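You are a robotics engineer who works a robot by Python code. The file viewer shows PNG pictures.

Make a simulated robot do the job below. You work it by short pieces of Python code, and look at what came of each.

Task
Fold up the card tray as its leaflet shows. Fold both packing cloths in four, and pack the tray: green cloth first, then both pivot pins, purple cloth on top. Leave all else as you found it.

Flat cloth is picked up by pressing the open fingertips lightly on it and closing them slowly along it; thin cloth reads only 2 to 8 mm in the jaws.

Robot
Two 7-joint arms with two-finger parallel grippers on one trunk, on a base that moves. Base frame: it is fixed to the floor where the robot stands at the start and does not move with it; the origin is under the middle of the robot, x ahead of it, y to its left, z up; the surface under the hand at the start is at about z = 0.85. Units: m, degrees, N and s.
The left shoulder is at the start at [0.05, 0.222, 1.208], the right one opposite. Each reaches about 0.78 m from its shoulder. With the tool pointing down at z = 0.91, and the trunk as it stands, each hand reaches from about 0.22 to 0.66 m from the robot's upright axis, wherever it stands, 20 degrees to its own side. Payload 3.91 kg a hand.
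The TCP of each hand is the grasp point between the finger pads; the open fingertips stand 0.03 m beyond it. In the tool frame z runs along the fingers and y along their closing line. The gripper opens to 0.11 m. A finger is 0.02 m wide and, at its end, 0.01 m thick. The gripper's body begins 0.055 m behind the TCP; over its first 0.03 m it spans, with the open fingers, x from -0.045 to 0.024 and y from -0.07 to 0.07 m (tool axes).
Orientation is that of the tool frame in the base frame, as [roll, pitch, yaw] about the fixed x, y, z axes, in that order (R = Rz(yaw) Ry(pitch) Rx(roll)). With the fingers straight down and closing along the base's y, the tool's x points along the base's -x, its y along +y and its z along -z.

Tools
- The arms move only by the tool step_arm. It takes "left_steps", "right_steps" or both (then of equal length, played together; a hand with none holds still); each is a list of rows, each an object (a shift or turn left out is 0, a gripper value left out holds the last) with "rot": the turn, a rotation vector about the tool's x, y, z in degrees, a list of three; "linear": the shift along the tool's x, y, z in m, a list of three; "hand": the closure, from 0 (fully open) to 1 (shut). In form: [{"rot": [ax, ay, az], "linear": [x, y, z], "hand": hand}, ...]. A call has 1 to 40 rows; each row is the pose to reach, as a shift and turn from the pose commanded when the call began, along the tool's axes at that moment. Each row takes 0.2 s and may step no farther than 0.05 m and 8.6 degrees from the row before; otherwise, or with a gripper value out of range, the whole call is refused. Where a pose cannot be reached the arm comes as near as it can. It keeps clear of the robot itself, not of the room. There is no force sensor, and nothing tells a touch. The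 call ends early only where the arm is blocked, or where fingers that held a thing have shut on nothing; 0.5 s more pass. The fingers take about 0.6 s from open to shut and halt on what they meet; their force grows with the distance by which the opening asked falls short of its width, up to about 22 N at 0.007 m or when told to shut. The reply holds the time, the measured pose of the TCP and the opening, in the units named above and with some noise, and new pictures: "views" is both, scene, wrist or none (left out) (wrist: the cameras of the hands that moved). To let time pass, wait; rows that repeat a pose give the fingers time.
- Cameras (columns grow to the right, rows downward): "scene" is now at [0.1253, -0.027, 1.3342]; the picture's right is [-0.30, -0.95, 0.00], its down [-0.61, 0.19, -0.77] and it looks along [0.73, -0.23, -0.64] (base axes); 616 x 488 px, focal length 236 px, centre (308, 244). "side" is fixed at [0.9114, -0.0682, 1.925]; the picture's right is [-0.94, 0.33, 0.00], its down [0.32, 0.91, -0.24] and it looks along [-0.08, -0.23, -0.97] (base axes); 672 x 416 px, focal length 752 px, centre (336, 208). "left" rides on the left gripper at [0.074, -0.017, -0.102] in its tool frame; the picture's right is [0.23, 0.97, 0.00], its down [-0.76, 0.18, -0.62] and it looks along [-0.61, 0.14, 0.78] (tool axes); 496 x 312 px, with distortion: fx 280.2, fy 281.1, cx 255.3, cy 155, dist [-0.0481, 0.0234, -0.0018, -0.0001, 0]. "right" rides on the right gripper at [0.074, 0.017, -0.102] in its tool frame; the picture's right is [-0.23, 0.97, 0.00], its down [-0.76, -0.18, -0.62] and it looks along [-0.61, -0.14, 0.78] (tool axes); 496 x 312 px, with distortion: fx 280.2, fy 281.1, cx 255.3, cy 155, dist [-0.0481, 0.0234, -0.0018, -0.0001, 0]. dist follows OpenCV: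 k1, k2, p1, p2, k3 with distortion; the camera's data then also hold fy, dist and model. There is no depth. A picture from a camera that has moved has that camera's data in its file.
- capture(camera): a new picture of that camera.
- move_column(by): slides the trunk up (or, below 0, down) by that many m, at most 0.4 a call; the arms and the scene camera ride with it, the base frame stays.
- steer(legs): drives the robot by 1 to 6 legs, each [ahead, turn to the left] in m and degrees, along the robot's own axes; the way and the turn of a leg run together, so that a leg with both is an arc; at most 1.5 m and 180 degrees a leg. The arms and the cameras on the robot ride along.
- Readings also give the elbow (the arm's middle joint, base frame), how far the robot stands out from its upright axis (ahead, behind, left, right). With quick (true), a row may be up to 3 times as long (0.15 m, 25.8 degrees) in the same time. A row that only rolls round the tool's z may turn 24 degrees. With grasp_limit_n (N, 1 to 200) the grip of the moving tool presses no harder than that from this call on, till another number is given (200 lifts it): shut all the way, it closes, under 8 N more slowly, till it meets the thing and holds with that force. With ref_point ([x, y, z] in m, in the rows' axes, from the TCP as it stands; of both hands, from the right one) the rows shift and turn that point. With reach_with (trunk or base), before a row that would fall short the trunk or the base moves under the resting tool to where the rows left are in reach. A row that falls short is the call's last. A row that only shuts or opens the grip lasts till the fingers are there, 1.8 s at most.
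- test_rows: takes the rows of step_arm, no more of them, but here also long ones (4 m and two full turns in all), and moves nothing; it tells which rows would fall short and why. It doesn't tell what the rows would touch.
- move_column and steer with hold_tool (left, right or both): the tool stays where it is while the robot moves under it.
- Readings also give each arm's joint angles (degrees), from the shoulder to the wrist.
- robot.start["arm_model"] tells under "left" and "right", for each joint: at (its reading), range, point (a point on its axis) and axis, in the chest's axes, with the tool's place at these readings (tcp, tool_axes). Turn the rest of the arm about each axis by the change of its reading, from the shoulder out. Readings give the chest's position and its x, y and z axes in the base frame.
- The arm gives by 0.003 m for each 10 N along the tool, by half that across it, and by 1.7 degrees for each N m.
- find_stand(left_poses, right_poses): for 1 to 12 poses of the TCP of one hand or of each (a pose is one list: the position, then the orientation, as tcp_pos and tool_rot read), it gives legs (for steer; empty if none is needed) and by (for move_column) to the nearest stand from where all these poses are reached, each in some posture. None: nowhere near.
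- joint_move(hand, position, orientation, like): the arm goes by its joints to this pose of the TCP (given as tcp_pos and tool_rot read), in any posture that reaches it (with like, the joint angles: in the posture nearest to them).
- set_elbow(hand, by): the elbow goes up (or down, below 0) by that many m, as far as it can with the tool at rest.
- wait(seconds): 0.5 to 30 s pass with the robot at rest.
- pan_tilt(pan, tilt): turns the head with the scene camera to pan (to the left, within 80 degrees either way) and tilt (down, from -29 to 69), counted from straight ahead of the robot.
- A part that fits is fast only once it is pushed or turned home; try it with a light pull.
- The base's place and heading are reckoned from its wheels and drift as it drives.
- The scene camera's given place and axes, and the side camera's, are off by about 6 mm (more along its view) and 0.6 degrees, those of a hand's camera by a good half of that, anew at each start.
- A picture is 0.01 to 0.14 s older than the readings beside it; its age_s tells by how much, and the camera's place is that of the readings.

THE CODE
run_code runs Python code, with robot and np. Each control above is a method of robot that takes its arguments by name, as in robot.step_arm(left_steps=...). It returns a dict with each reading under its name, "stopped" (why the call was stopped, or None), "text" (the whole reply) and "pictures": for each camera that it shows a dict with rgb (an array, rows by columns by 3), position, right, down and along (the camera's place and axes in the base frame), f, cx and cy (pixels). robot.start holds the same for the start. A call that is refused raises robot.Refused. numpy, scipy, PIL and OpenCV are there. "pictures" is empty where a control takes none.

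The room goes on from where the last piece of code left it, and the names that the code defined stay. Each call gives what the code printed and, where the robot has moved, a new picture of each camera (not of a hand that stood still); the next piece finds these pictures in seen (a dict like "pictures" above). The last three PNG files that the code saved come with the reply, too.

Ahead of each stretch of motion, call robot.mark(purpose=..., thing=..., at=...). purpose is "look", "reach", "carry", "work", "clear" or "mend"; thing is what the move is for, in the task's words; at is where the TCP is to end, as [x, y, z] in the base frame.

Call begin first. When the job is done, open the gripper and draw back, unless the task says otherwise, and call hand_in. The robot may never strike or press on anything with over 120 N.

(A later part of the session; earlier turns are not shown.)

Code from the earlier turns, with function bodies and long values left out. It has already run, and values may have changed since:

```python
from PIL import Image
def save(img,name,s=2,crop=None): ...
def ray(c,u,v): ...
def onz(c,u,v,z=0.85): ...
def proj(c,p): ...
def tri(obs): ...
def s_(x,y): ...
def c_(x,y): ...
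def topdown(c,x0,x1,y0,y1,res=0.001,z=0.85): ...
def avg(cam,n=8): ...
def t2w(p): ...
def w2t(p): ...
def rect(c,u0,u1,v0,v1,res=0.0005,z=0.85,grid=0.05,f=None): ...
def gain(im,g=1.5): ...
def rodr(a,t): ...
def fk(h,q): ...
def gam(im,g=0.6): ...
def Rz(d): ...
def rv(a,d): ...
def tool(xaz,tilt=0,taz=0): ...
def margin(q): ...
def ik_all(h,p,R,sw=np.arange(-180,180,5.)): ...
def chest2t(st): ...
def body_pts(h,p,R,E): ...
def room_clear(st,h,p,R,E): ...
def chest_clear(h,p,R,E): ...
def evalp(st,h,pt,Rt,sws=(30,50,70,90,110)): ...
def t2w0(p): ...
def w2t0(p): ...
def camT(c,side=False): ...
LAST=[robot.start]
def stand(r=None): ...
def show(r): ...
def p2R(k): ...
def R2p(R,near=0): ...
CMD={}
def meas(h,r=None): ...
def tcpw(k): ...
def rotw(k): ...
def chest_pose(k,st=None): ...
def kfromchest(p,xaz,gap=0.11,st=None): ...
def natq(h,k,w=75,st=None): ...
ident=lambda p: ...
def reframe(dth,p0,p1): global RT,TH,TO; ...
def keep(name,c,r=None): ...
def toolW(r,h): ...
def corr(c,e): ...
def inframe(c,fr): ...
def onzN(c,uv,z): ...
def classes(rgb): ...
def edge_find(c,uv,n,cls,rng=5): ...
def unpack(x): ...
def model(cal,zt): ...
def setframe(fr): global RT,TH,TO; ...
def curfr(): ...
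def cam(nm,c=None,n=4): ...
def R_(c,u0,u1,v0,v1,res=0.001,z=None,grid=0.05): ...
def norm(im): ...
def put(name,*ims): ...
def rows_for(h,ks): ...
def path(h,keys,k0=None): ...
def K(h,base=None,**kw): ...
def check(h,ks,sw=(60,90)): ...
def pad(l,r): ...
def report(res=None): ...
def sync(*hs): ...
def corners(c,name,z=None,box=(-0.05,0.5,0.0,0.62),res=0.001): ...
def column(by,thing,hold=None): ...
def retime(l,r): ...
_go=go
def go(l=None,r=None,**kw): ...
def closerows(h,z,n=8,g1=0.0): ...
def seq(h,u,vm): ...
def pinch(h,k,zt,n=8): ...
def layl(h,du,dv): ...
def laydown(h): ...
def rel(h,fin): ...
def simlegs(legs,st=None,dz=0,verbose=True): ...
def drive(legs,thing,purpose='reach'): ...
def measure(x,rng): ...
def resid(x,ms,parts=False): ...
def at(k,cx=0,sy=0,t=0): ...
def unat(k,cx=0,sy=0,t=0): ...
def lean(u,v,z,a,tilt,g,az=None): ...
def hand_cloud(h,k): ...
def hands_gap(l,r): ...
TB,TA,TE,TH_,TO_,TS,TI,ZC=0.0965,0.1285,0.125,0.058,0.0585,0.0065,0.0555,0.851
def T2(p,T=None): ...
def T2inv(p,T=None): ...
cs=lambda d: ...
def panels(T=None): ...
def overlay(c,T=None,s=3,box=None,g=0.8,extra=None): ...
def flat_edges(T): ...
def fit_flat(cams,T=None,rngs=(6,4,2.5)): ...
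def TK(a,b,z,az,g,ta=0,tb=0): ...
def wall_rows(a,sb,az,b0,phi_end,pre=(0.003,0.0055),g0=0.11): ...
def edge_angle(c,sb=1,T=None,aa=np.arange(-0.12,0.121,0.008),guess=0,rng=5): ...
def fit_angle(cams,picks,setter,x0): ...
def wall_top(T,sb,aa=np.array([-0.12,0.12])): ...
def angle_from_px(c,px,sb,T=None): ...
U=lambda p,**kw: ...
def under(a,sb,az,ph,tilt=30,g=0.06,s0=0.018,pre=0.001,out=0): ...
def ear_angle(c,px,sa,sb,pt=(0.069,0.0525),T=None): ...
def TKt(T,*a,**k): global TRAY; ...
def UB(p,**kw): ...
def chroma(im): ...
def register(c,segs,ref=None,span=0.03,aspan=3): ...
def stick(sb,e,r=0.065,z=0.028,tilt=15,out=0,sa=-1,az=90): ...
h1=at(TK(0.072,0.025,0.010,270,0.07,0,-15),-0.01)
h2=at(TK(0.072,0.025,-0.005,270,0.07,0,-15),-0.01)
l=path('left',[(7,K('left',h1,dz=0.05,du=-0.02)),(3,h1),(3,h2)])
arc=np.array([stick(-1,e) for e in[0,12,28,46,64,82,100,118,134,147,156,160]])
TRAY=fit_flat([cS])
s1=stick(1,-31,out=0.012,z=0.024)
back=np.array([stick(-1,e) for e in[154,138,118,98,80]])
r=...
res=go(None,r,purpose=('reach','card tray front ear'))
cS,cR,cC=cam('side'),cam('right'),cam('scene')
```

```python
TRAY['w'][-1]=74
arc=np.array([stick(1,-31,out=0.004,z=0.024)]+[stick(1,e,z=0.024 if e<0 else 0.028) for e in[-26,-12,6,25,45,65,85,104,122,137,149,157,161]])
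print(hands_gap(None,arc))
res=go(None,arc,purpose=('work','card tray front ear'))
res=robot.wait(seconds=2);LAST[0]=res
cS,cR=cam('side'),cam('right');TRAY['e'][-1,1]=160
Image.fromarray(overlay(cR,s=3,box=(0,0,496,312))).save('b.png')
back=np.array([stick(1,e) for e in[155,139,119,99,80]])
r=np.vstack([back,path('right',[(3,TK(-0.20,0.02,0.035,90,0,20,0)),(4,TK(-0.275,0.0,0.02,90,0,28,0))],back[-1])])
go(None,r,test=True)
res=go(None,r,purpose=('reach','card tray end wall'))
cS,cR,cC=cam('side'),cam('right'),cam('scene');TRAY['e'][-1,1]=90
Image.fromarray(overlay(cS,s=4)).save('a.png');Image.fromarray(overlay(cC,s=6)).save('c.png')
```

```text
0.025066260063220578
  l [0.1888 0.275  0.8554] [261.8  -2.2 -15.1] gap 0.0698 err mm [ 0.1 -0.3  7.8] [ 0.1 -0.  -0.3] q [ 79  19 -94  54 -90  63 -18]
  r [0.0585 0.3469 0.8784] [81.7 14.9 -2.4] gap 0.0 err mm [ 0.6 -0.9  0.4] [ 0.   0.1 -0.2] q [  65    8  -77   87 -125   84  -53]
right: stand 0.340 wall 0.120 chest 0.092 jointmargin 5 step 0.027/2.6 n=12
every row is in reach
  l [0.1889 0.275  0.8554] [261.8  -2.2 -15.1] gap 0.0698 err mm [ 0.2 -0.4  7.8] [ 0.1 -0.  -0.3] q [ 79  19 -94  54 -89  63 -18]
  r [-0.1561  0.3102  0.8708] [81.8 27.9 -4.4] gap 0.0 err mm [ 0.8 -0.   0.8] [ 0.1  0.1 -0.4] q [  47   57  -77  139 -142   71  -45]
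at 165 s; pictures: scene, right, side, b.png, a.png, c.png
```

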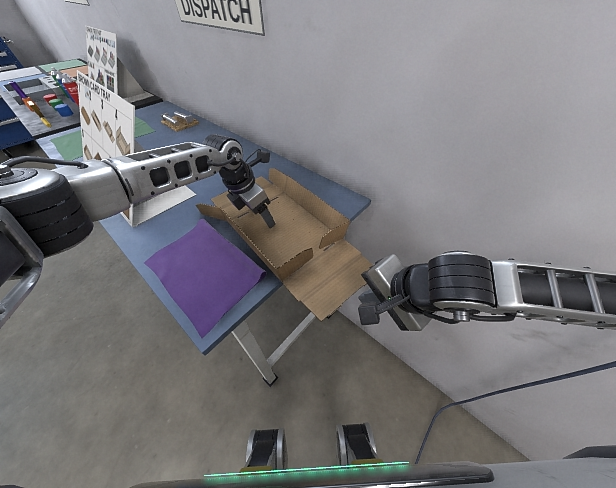

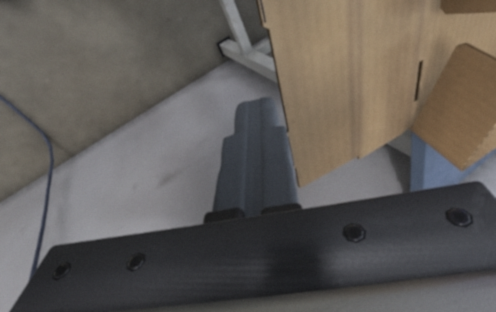

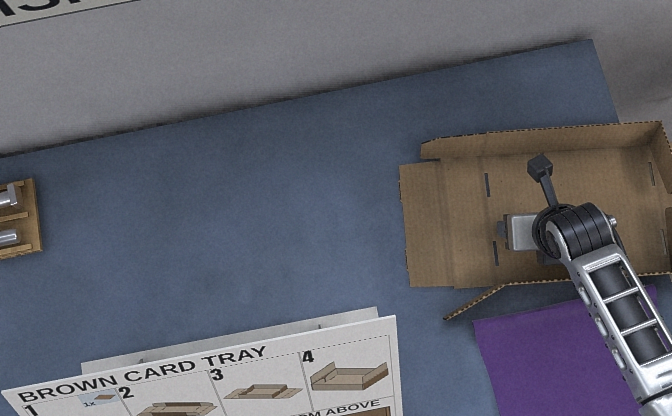

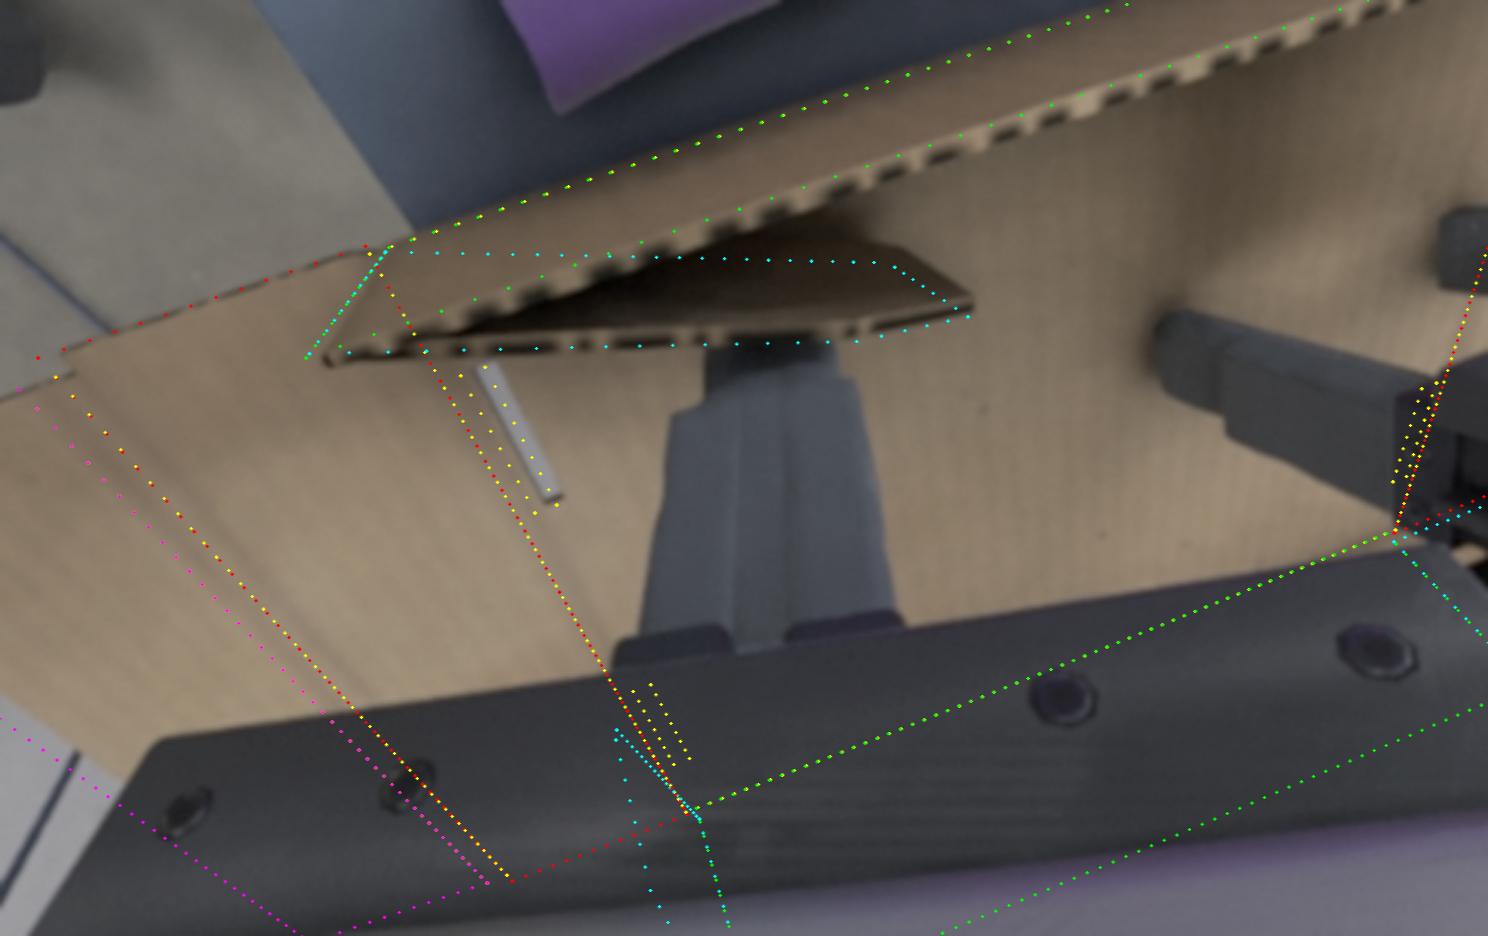

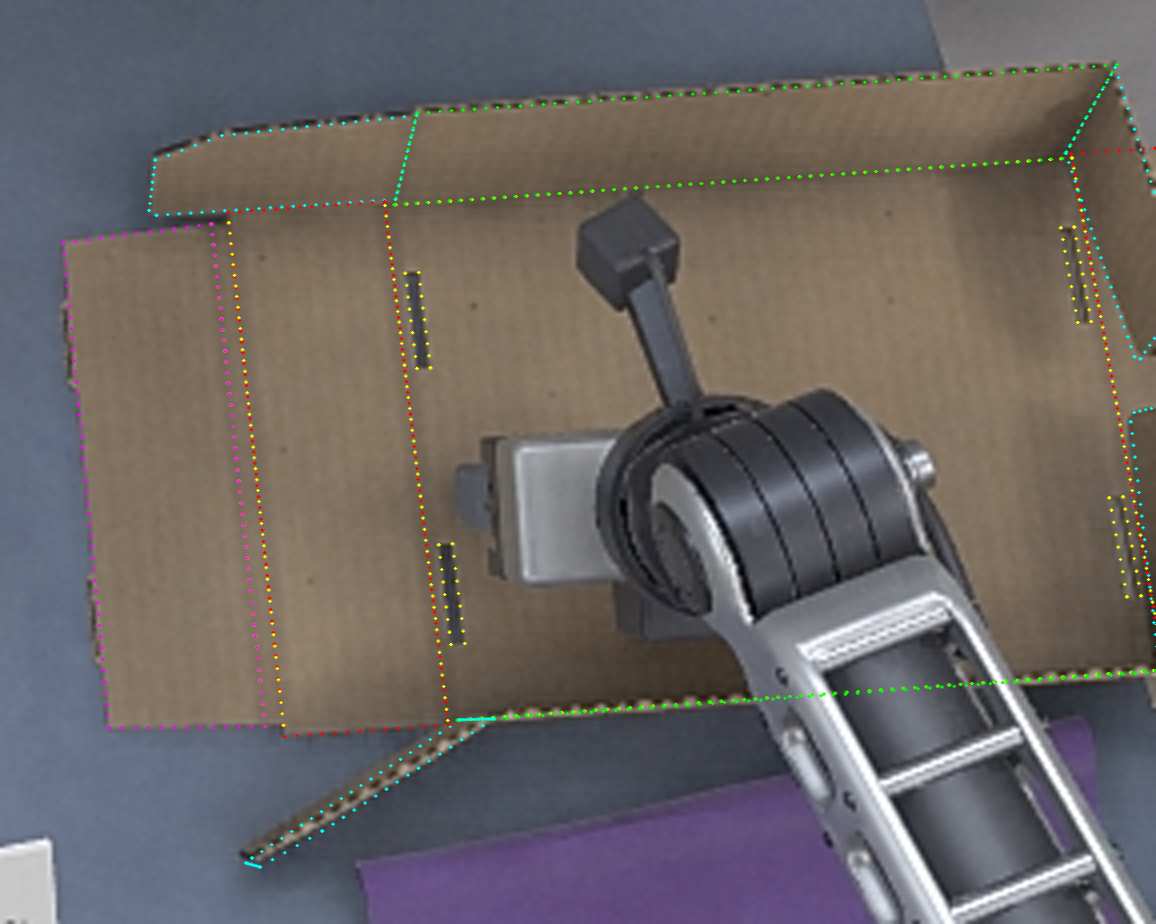

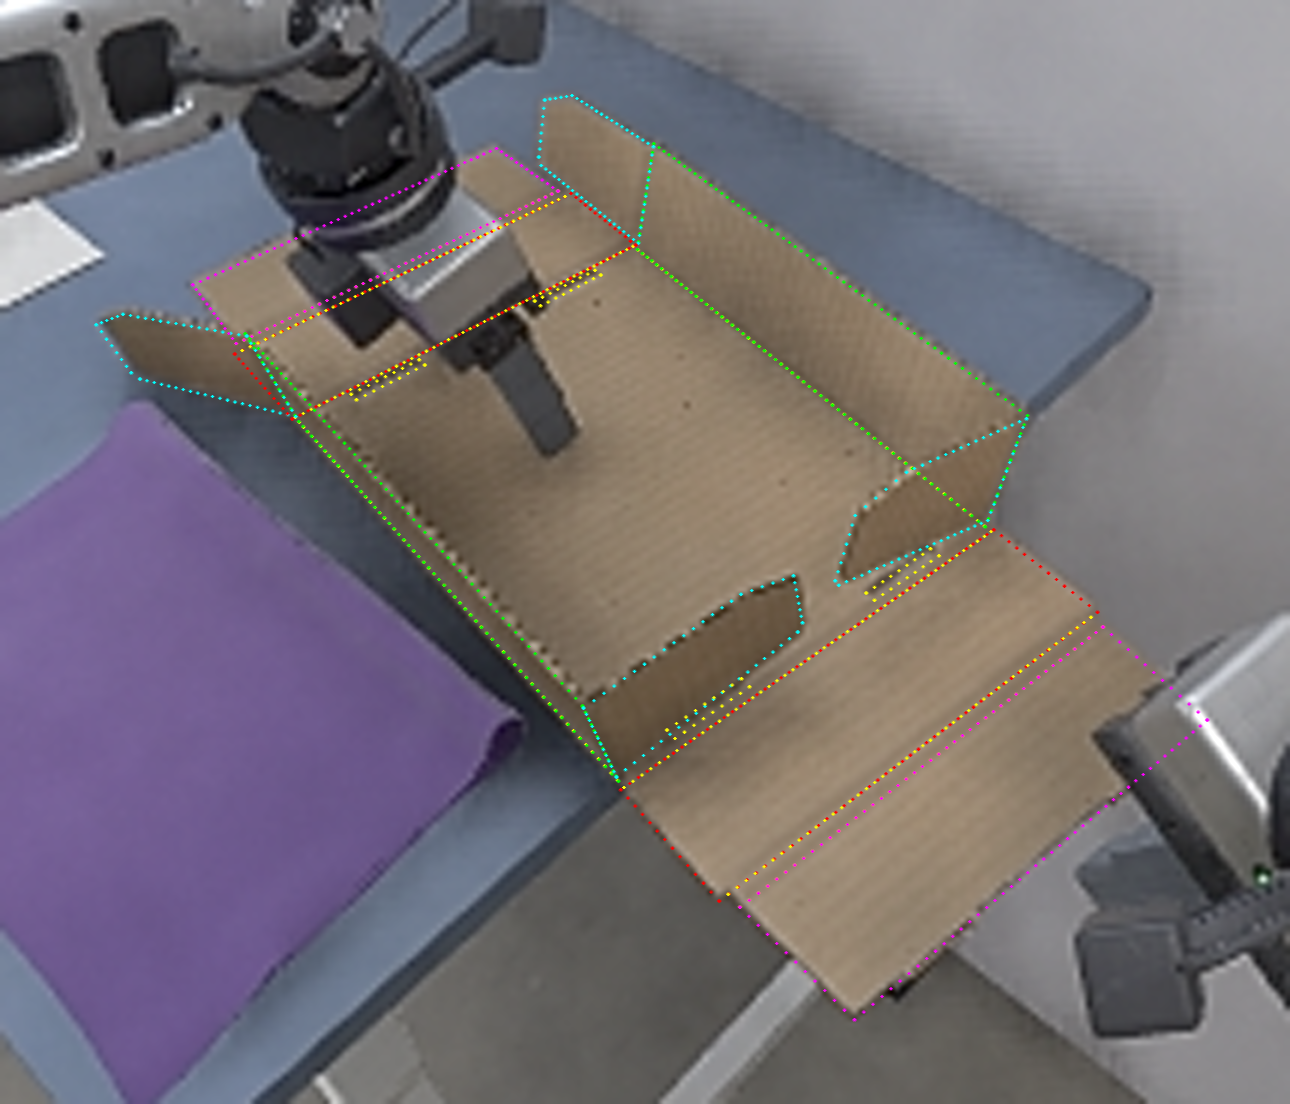

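```python
def shift_frame(d):
    """things are seen d (table frame) further on than the model has them"""
    old={h:CMD[h].copy() for h in CMD};reframe(0,(d[0],d[1]),(0,0))
    for h in CMD: CMD[h][:2]=old[h][:2]-np.array(d[:2])
shift_frame(Rz(TRAY['yaw'])@[0.0018,0.0003,0]);report()
TRAY['w'][1]=83
cR=cam('right');Image.fromarray(overlay(cR,s=4,box=(200,0,496,220))).save('b.png')
def chain(al,be,rho):
    """(x inward from the end crease, z over the table) of the inner wall's outer face, rho from its top crease"""
    p=np.array([0,0.001]);d=lambda t:np.array([-np.cos(np.radians(t)),np.sin(np.radians(t))])
    p=p+TO_*d(al)+TS*d(al+be/2)+rho*d(al+be);return p-0.001*d(al+be+90),d(al+be)
def Fi(x,z,tilt,g,t=0.009,b=0):
    """pose with the inner finger's tip point (t behind its pad face) at x,z"""
    return at(TK(-TA+x,b,z,90,g,tilt,0),0,1,t)
def lift_pose(al,be,tilt,g,rho=0.030,out=0):
    if al+be<90-tilt:
        e,_=chain(al,be,TI);s0=TI-rho;p=e+s0*np.array([np.sin(np.radians(tilt)),-np.cos(np.radians(tilt))]);p=p-np.array([np.cos(np.radians(tilt)),np.sin(np.radians(tilt))])*0.004*min(1,(90-tilt-al-be)/15)
    else: p,_=chain(al,be,rho)
    return Fi(p[0]-out,p[1],tilt,g)
SEQ=[(0,0,28,0),(3,2,28,0),(9,5,29,0),(17,10,30,0),(26,15,30,0),(36,21,30,0),(46,27,30,0.004),(56,34,30,0.012),(66,42,30,0.022),(75,51,30,0.032),(82,60,30,0.04),(87,70,29,0.045),(90,80,27,0.045),(91,88,25,0.043)]
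for s in SEQ:
    k=lift_pose(*s);print(s,np.round(T2inv(unat(k,0,1,0.009)[:3])+[TA,0,0.001],4),'outer pad',np.round(T2inv(unat(k,0,-1)[:3])+[TA,0,0.001],4))
k0=lift_pose(*SEQ[0],out=0.008)
r=np.vstack([path('right',[(4,k0)]),[lift_pose(*s) for s in SEQ]])
go(None,r,test=True);print(hands_gap(None,r))
```

```text
l [0.1871 0.2749 0.8554] [261.8  -2.2 -15.1] gap 0.0698 err mm [ 0.2 -0.4  7.8] [ 0.1 -0.  -0.3] q [ 79  19 -94  54 -89  63 -18]
  r [-0.1579  0.3101  0.8708] [81.8 27.9 -4.4] gap 0.0 err mm [ 0.8 -0.   0.8] [ 0.1  0.1 -0.4] q [  47   57  -77  139 -142   71  -45]
(0, 0, 28, 0) [-0.1121  0.     -0.0244] outer pad [-0.12    0.     -0.0286]
(3, 2, 28, 0) [-0.1118  0.     -0.016 ] outer pad [-0.1198 -0.     -0.0203]
(9, 5, 29, 0) [-0.1094  0.     -0.0003] outer pad [-0.1173  0.     -0.0047]
(17, 10, 30, 0) [-0.1026  0.      0.0208] outer pad [-0.1104  0.      0.0163]
(26, 15, 30, 0) [-0.0913 -0.      0.0418] outer pad [-0.0991  0.      0.0373]
(36, 21, 30, 0) [-0.0708  0.      0.0636] outer pad [-0.0786  0.      0.0591]
(46, 27, 30, 0.004) [-0.0537  0.      0.0771] outer pad [-0.0649  0.      0.0706]
(56, 34, 30, 0.012) [-0.0356  0.      0.0857] outer pad [-0.0538 -0.      0.0752]
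(66, 42, 30, 0.022) [-0.0158 -0.      0.0898] outer pad [-0.0427  0.      0.0743]
(75, 51, 30, 0.032) [0.0029 0.     0.0888] outer pad [-0.0326  0.      0.0683]
(82, 60, 30, 0.04) [0.0173 0.     0.0842] outer pad [-0.0251 -0.      0.0597]
(87, 70, 29, 0.045) [0.0276 0.     0.0776] outer pad [-0.0196  0.      0.0514]
(90, 80, 27, 0.045) [ 0.0335 -0.      0.0707] outer pad [-0.0146  0.      0.0462]
(91, 88, 25, 0.043) [0.0356 0.     0.0656] outer pad [-0.0115  0.      0.0436]
right: stand 0.423 wall 0.117 chest 0.094 jointmargin 6 step 0.030/2.0 n=18
every row is in reach
0.09406351314215666
at 165 s; pictures: scene, side, b.png
```

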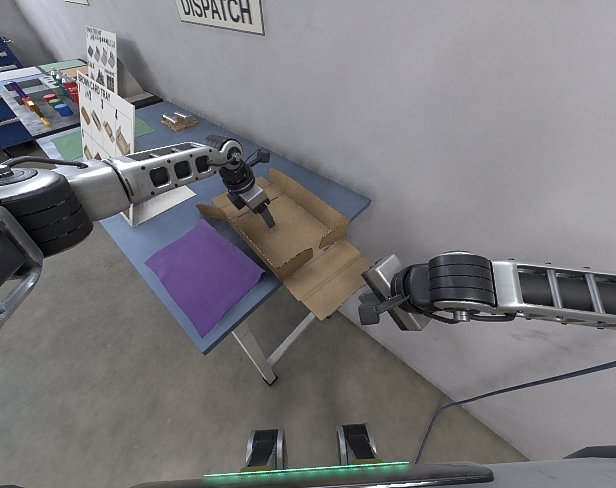

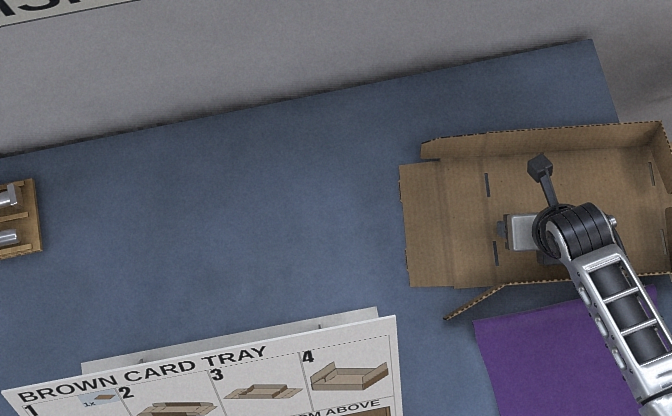

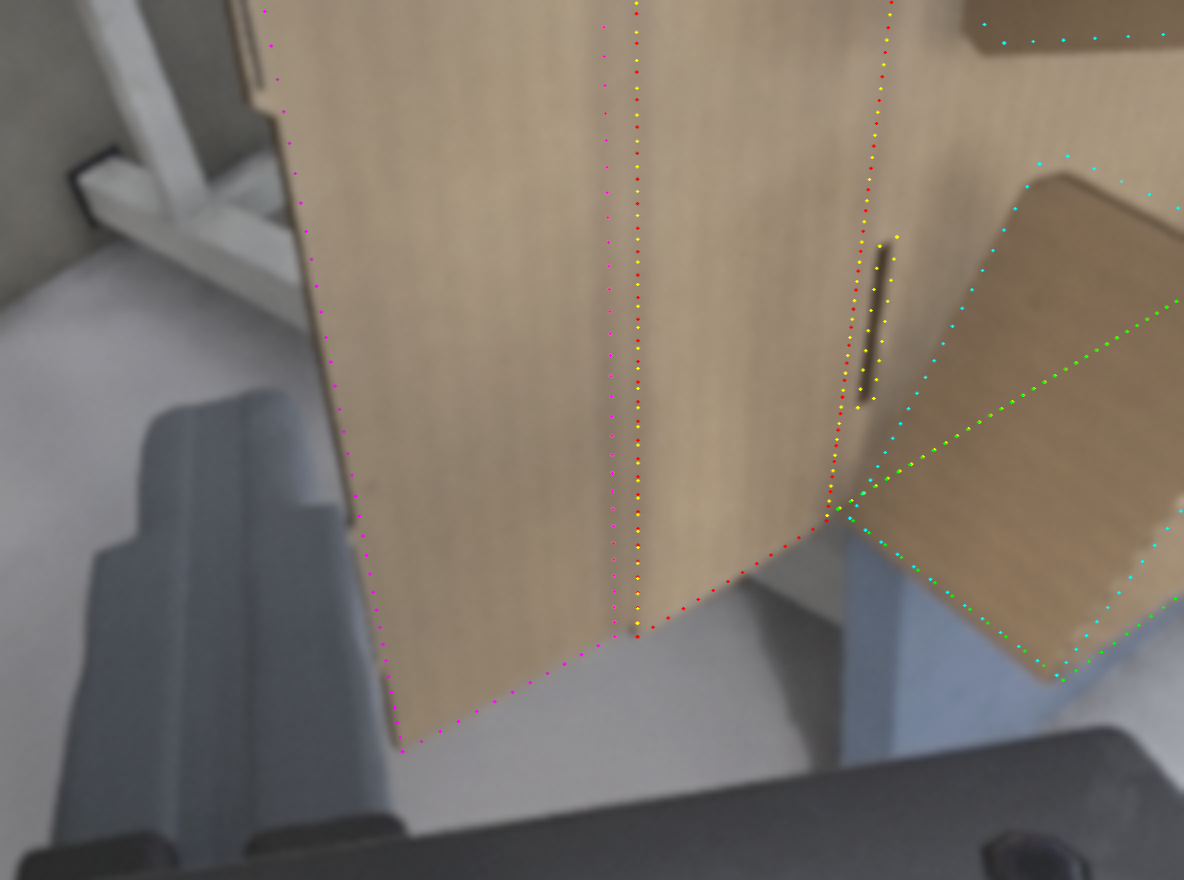

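```python
import inspect
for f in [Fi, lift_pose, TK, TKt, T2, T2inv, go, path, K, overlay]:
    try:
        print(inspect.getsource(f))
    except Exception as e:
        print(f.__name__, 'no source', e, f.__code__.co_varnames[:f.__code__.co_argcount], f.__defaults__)
print(SEQ)
print(np.round(r,4))
print(CMD)
print(TRAY)
```

```text
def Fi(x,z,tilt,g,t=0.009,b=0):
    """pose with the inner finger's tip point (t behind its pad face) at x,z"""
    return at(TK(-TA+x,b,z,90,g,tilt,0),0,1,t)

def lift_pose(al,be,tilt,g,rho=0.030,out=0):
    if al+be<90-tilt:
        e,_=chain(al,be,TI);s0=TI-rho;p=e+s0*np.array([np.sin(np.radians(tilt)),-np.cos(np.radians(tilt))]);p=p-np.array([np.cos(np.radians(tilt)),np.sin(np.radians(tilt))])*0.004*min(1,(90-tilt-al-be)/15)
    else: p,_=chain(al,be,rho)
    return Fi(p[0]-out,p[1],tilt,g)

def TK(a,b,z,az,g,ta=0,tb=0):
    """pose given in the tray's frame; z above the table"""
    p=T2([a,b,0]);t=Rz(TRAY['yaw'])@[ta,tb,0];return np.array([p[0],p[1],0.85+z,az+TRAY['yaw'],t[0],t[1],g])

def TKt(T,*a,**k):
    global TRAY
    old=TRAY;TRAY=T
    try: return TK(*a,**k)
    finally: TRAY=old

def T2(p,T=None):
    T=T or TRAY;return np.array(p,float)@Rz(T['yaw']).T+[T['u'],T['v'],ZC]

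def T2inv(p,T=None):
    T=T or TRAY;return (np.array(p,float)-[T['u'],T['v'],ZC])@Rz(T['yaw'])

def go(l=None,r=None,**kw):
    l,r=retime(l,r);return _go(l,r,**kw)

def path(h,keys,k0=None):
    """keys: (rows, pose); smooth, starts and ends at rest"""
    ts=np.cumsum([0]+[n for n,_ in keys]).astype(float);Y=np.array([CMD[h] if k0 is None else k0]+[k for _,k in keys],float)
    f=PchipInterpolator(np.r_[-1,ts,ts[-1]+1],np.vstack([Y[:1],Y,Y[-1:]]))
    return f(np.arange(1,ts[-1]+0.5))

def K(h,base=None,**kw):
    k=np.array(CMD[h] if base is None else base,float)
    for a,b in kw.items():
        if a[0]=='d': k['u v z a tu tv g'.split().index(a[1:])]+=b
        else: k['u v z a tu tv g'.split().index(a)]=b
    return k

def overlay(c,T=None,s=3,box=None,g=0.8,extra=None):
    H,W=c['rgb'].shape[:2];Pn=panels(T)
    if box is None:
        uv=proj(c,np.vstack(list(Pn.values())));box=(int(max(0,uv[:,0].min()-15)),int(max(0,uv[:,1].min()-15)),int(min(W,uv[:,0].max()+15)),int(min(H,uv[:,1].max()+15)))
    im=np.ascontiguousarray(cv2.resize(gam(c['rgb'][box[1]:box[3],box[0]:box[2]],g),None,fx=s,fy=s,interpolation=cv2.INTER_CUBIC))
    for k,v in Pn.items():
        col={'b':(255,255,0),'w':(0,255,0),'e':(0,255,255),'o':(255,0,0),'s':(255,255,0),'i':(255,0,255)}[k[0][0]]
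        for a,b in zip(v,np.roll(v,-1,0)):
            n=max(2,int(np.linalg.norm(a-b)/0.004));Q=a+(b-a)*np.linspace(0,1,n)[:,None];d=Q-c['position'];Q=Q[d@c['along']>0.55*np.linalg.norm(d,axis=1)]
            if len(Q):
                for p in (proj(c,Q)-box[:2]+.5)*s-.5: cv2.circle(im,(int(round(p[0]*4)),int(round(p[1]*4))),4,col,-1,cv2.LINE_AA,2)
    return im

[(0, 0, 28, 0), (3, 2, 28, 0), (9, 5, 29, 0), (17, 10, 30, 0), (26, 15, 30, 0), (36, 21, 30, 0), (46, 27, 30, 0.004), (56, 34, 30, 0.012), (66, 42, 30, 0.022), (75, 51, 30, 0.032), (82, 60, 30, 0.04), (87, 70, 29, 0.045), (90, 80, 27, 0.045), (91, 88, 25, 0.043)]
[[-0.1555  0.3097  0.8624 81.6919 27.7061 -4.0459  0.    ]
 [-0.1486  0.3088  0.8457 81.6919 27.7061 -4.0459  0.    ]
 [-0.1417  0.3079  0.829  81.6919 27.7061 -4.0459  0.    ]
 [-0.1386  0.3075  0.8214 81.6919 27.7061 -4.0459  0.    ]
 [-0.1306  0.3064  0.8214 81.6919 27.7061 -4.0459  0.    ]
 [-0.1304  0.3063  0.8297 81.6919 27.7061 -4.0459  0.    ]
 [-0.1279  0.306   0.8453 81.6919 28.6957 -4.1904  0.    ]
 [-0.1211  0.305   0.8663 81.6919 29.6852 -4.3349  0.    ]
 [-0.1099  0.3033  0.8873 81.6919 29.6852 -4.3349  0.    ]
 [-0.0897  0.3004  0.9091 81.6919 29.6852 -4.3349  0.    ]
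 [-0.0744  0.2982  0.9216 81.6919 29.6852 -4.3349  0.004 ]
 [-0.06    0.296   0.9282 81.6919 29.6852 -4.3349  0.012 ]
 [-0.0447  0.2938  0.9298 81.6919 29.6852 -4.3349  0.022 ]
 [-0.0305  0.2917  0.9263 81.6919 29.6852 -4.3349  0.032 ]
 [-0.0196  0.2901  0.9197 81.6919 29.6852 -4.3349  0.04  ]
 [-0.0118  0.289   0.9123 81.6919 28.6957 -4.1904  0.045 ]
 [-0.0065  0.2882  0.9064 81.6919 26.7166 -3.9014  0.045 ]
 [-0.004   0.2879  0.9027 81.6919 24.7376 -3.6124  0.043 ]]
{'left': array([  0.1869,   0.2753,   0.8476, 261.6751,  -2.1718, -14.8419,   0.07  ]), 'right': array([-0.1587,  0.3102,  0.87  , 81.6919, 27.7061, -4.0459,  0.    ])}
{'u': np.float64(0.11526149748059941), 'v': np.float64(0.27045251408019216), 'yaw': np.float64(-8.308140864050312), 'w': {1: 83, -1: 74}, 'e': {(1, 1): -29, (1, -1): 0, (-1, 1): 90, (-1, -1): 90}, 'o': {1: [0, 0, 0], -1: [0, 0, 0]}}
at 165 s; pictures: none, as the robot has not moved
```

```python
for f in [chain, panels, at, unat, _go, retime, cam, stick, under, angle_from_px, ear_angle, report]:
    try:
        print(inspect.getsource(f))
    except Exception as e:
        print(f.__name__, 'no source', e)
cs=cam('scene');cr=cam('right');cd=cam('side')
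put('a',overlay(cs,s=4));put('b',overlay(cr,s=2,box=(0,0,496,312)));put('c',overlay(cd,s=3))
```

```text
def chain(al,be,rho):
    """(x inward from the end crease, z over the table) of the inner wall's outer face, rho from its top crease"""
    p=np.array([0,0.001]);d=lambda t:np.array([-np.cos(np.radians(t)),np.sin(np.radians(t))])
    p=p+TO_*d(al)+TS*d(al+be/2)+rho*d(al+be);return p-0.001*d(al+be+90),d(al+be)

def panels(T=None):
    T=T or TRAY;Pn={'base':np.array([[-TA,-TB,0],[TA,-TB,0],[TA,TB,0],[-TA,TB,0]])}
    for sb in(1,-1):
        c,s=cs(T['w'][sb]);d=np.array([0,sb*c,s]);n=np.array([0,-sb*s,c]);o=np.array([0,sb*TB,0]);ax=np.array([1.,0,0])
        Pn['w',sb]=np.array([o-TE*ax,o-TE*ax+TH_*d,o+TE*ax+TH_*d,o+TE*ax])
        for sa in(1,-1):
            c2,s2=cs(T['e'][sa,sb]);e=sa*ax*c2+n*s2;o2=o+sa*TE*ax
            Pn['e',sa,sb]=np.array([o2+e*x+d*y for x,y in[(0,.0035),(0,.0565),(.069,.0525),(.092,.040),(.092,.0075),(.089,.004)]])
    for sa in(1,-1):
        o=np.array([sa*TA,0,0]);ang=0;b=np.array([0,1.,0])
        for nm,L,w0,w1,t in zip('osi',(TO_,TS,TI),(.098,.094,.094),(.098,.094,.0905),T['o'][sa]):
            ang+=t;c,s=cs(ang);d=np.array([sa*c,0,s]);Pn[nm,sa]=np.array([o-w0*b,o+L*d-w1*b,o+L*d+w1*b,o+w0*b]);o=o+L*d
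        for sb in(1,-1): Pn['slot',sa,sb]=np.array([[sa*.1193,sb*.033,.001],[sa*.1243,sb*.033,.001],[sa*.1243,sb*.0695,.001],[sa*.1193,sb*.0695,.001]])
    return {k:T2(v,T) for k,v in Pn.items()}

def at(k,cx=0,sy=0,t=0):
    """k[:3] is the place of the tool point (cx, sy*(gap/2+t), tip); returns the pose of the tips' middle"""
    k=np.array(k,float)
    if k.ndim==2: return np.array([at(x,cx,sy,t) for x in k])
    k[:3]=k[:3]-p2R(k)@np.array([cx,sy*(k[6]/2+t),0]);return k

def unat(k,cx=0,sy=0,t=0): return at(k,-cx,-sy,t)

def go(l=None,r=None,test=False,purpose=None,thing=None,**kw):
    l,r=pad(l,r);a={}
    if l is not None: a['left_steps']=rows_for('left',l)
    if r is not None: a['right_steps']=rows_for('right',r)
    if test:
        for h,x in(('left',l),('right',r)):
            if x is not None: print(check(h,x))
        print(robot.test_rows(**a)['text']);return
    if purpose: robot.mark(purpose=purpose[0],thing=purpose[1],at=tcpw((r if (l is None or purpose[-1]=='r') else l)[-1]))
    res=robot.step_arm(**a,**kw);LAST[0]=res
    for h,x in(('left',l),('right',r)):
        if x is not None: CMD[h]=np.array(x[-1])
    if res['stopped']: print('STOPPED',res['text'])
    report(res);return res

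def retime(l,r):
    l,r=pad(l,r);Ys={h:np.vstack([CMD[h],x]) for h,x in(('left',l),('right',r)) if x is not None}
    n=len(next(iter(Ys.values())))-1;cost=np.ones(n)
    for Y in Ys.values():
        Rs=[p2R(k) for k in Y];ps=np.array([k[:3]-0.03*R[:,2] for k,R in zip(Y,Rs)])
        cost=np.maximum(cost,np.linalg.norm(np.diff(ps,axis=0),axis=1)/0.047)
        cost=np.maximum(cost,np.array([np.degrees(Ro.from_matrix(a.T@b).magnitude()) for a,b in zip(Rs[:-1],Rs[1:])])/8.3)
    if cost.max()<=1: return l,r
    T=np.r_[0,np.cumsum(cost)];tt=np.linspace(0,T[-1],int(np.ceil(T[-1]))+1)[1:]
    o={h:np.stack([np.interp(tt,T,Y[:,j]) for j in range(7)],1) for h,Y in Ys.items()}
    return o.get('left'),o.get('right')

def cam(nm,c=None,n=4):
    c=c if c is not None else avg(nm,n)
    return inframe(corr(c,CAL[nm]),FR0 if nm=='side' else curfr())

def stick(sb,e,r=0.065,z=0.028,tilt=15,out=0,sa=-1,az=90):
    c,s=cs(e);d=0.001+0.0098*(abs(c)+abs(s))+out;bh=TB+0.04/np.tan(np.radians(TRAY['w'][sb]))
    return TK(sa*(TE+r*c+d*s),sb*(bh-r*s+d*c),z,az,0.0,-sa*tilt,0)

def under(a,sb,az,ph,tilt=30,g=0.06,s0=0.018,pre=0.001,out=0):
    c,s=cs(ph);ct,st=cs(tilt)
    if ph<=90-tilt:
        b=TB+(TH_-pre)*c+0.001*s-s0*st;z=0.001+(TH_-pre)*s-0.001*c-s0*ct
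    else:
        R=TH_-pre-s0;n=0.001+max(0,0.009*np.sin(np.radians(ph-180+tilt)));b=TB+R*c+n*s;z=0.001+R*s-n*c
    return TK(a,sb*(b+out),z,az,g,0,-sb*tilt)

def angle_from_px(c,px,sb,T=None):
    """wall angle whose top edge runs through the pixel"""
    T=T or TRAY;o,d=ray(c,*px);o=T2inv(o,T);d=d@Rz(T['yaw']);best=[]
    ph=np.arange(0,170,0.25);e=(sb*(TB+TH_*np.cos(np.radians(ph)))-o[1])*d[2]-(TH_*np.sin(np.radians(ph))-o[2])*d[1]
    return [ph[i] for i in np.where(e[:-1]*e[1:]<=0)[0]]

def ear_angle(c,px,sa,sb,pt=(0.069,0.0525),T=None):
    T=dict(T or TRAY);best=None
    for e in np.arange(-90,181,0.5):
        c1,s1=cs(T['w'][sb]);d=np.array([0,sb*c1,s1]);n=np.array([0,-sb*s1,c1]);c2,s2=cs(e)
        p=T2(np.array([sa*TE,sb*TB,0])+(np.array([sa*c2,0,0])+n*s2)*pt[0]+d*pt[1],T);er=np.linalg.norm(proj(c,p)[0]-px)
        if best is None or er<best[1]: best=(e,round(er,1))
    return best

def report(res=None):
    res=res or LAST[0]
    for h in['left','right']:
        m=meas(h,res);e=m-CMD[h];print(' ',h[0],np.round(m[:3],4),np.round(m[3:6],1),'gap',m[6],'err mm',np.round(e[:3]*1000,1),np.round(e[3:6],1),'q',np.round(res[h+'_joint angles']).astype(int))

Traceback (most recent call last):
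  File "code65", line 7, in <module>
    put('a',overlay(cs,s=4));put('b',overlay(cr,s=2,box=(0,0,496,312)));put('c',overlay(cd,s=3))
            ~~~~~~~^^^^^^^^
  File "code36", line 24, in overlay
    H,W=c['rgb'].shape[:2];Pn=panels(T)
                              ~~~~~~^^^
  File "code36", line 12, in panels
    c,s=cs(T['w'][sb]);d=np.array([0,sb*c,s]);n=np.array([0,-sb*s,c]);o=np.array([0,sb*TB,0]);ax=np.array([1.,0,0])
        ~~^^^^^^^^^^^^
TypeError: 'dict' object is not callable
at 165 s; pictures: none, as the robot has not moved
```

```python
cS,cR,cD=cs,cr,cd
def cs(t): return np.cos(np.radians(t)),np.sin(np.radians(t))
import types
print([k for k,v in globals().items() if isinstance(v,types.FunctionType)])
put('a',overlay(cS,s=4));put('b',overlay(cR,s=2,box=(0,0,496,312)));put('c',overlay(cD,s=3))
```

```text
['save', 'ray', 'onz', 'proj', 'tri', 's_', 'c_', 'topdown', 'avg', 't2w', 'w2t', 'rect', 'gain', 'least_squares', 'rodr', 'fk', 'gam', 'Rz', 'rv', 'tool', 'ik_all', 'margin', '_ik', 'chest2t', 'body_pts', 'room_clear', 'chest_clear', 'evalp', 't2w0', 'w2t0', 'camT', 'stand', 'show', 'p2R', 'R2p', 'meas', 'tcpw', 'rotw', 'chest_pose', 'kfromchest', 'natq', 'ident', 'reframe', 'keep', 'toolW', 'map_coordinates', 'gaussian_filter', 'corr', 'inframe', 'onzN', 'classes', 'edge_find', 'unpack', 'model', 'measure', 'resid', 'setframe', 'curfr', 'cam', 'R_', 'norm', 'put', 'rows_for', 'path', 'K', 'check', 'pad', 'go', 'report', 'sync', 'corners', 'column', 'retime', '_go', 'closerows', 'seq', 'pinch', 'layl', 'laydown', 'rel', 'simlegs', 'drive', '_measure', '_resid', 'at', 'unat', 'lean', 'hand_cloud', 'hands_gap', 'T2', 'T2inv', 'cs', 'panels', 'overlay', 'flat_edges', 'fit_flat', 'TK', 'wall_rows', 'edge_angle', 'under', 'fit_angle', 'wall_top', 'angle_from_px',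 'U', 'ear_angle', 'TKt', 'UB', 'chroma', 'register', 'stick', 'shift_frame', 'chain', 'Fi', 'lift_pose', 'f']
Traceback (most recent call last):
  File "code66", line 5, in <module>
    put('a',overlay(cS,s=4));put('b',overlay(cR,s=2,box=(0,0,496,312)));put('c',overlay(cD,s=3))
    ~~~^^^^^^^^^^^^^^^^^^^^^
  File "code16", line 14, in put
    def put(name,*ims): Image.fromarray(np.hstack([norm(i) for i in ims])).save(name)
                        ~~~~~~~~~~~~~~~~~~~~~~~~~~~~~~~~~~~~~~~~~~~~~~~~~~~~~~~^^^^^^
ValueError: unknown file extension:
at 165 s; pictures: none, as the robot has not moved
```

```python
import dis
for k,v in list(globals().items()):
    if isinstance(v,types.FunctionType) and v.__globals__ is globals():
        gl={i.argval for i in dis.get_instructions(v) if i.opname=='LOAD_GLOBAL'}
        if gl&{'cr','cd','f','k','v'}: print(k,gl&{'cr','cd','f','k','v'})
put('a.png',overlay(cS,s=4));put('b.png',overlay(cR,s=2,box=(0,0,496,312)));put('c.png',overlay(cD,s=3))
```

```text
at 165 s; pictures: a.png, b.png, c.png
```

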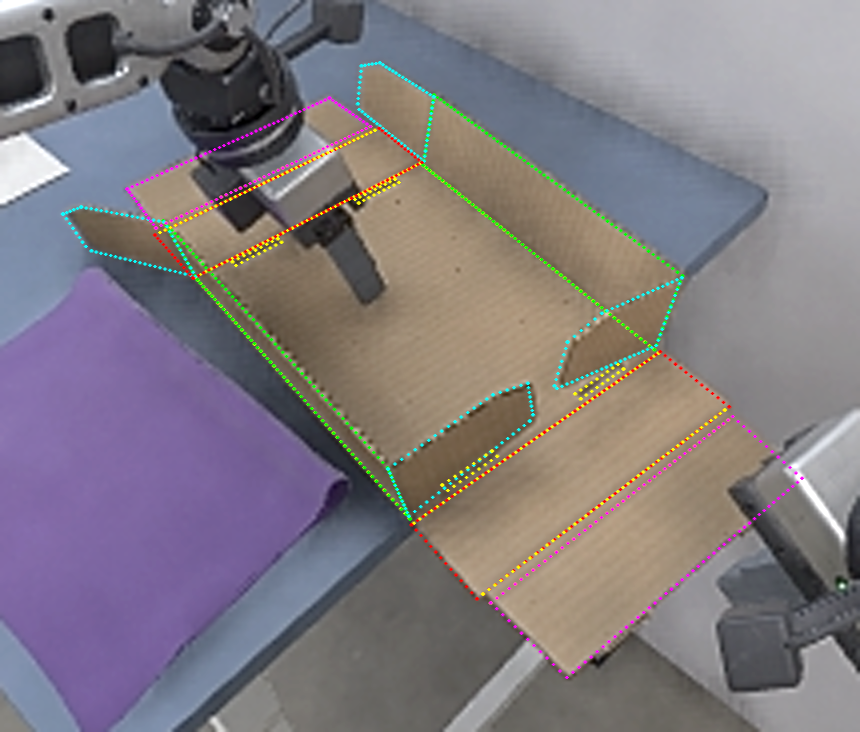

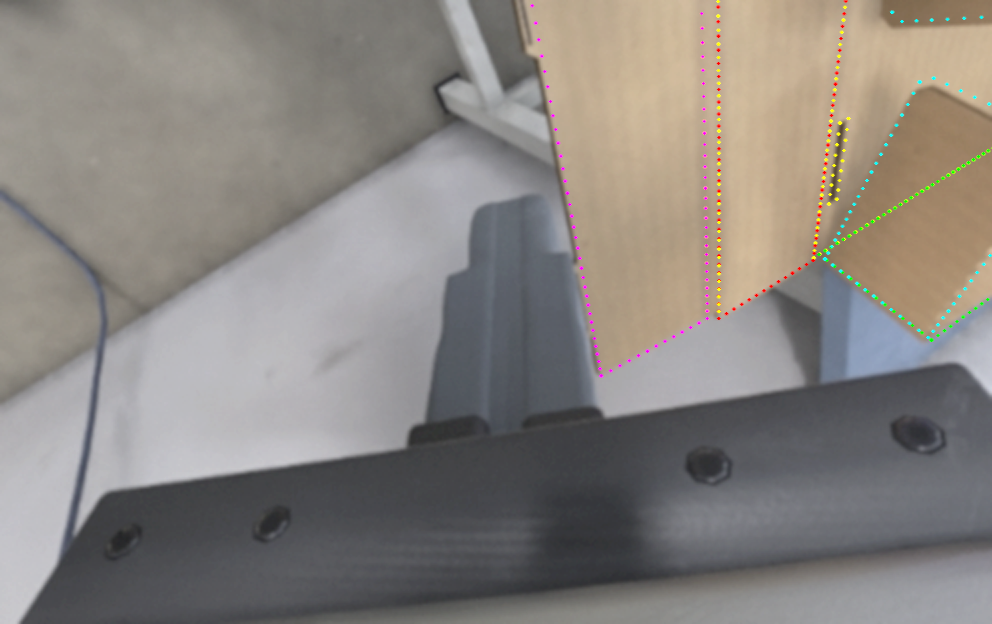

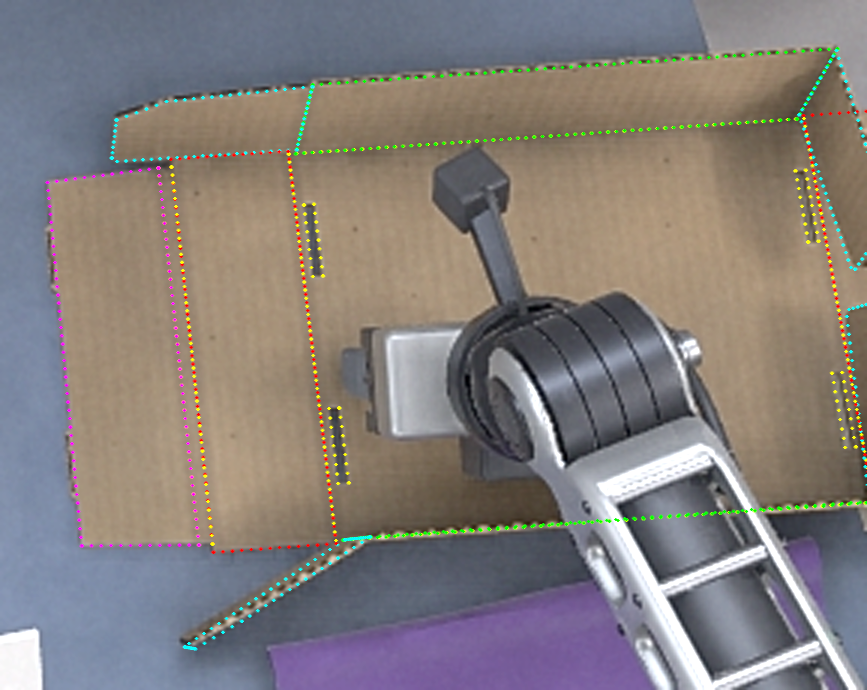

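```python
ROWS=r.copy()
res=go(None,ROWS[:13],purpose=('work','card tray end wall'))
cS=cam('scene');cR=cam('right');cD=cam('side')
TRAY['o'][-1]=[66,21,21]
put('a.png',overlay(cS,s=4));put('b.png',overlay(cR,s=2,box=(0,0,496,312)));put('c.png',overlay(cD,s=3))
```

```text
l [0.1874 0.2746 0.8554] [261.8  -2.1 -15.3] gap 0.0698 err mm [ 0.5 -0.7  7.8] [ 0.1  0.1 -0.4] q [ 79  19 -94  54 -89  63 -18]
  r [-0.0441  0.2935  0.9312] [81.8 29.7 -4.3] gap 0.0221 err mm [ 0.6 -0.3  1.4] [0.1 0.  0.1] q [  60   38  -71  122 -130   79  -49]
at 167 s; pictures: scene, right, side, a.png, b.png, c.png
```

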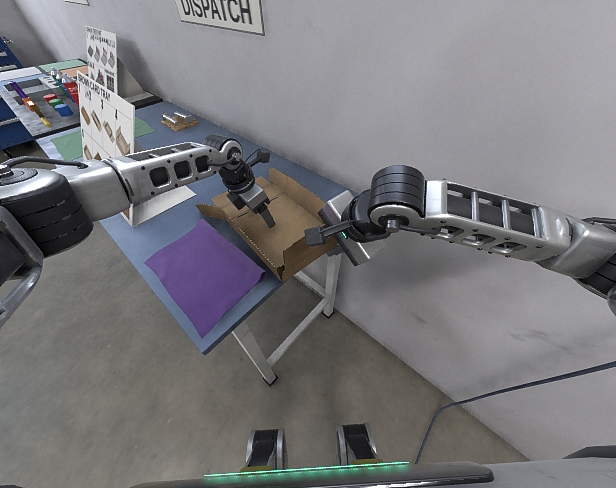

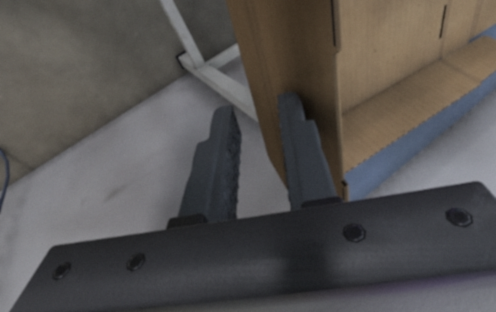

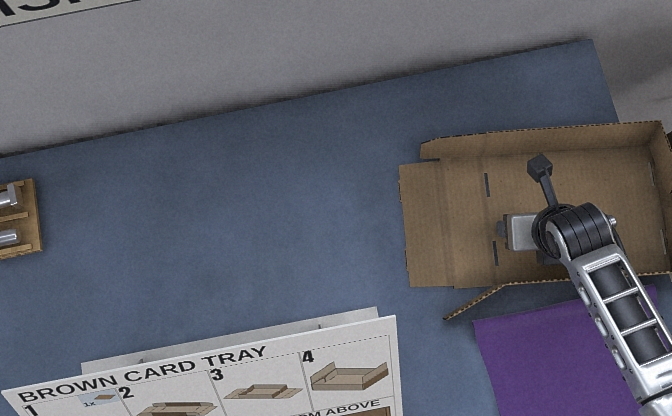

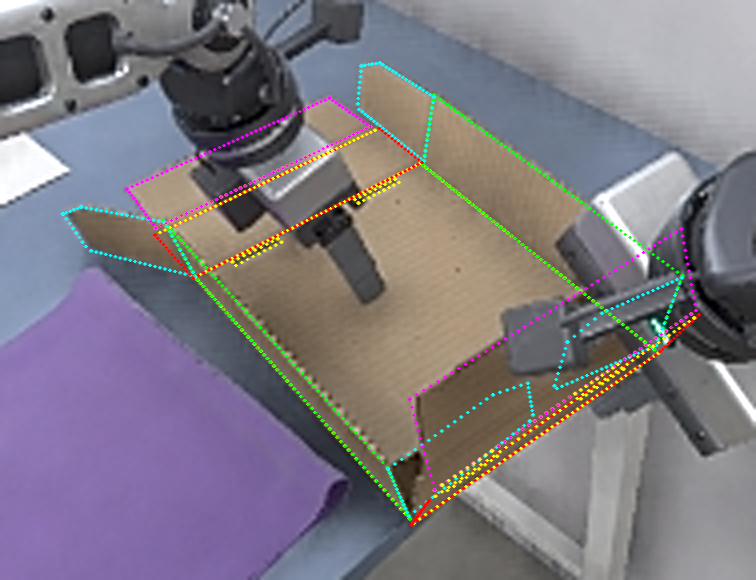

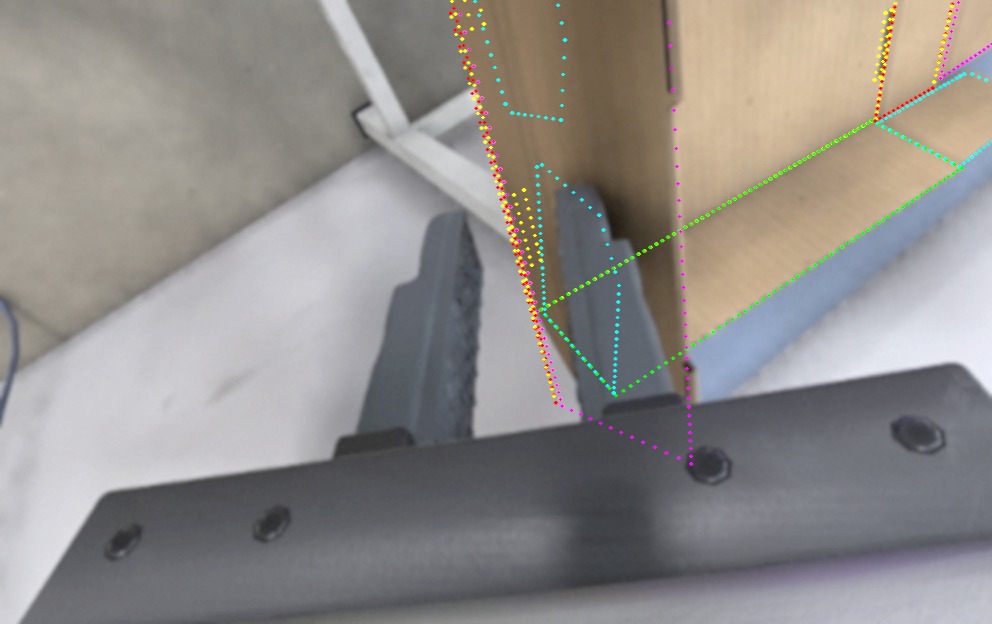

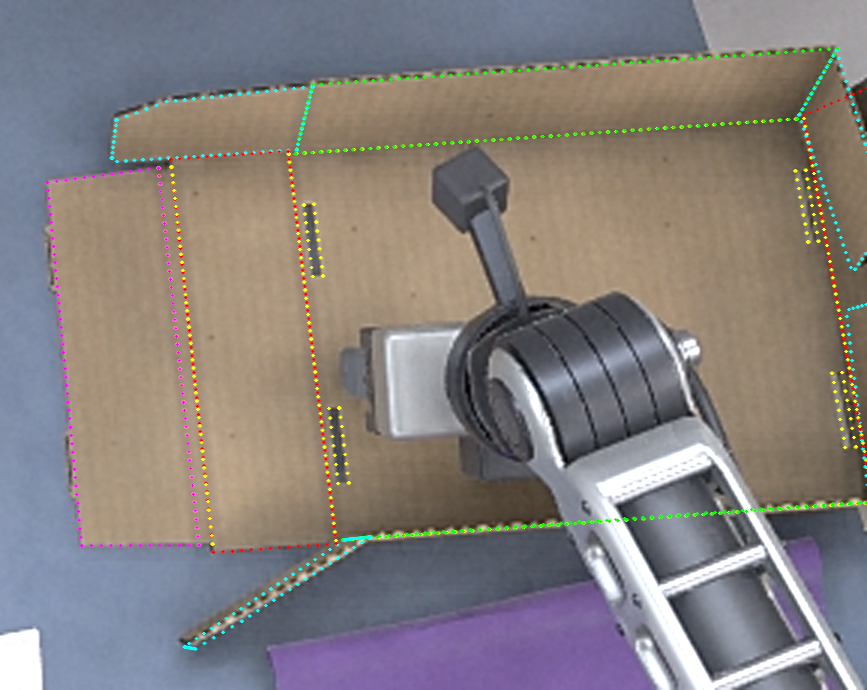

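```python
res=go(None,ROWS[13:],purpose=('work','card tray end wall'))
cS=cam('scene');cR=cam('right');cD=cam('side')
TRAY['o'][-1]=[91,44,44]
put('a.png',overlay(cS,s=4));put('b.png',overlay(cR,s=2,box=(0,0,496,312)));put('c.png',overlay(cD,s=3))
```

```text
l [0.1875 0.2746 0.8554] [261.8  -2.1 -15.3] gap 0.0698 err mm [ 0.6 -0.7  7.8] [ 0.1  0.1 -0.4] q [ 79  19 -94  54 -89  63 -18]
  r [-0.0036  0.2876  0.9078] [81.9 25.5 -3.5] gap 0.0419 err mm [ 0.4 -0.3  5. ] [0.2 0.7 0.1] q [  62   29  -73  108 -128   79  -54]
at 169 s; pictures: scene, right, side, a.png, b.png, c.png
```

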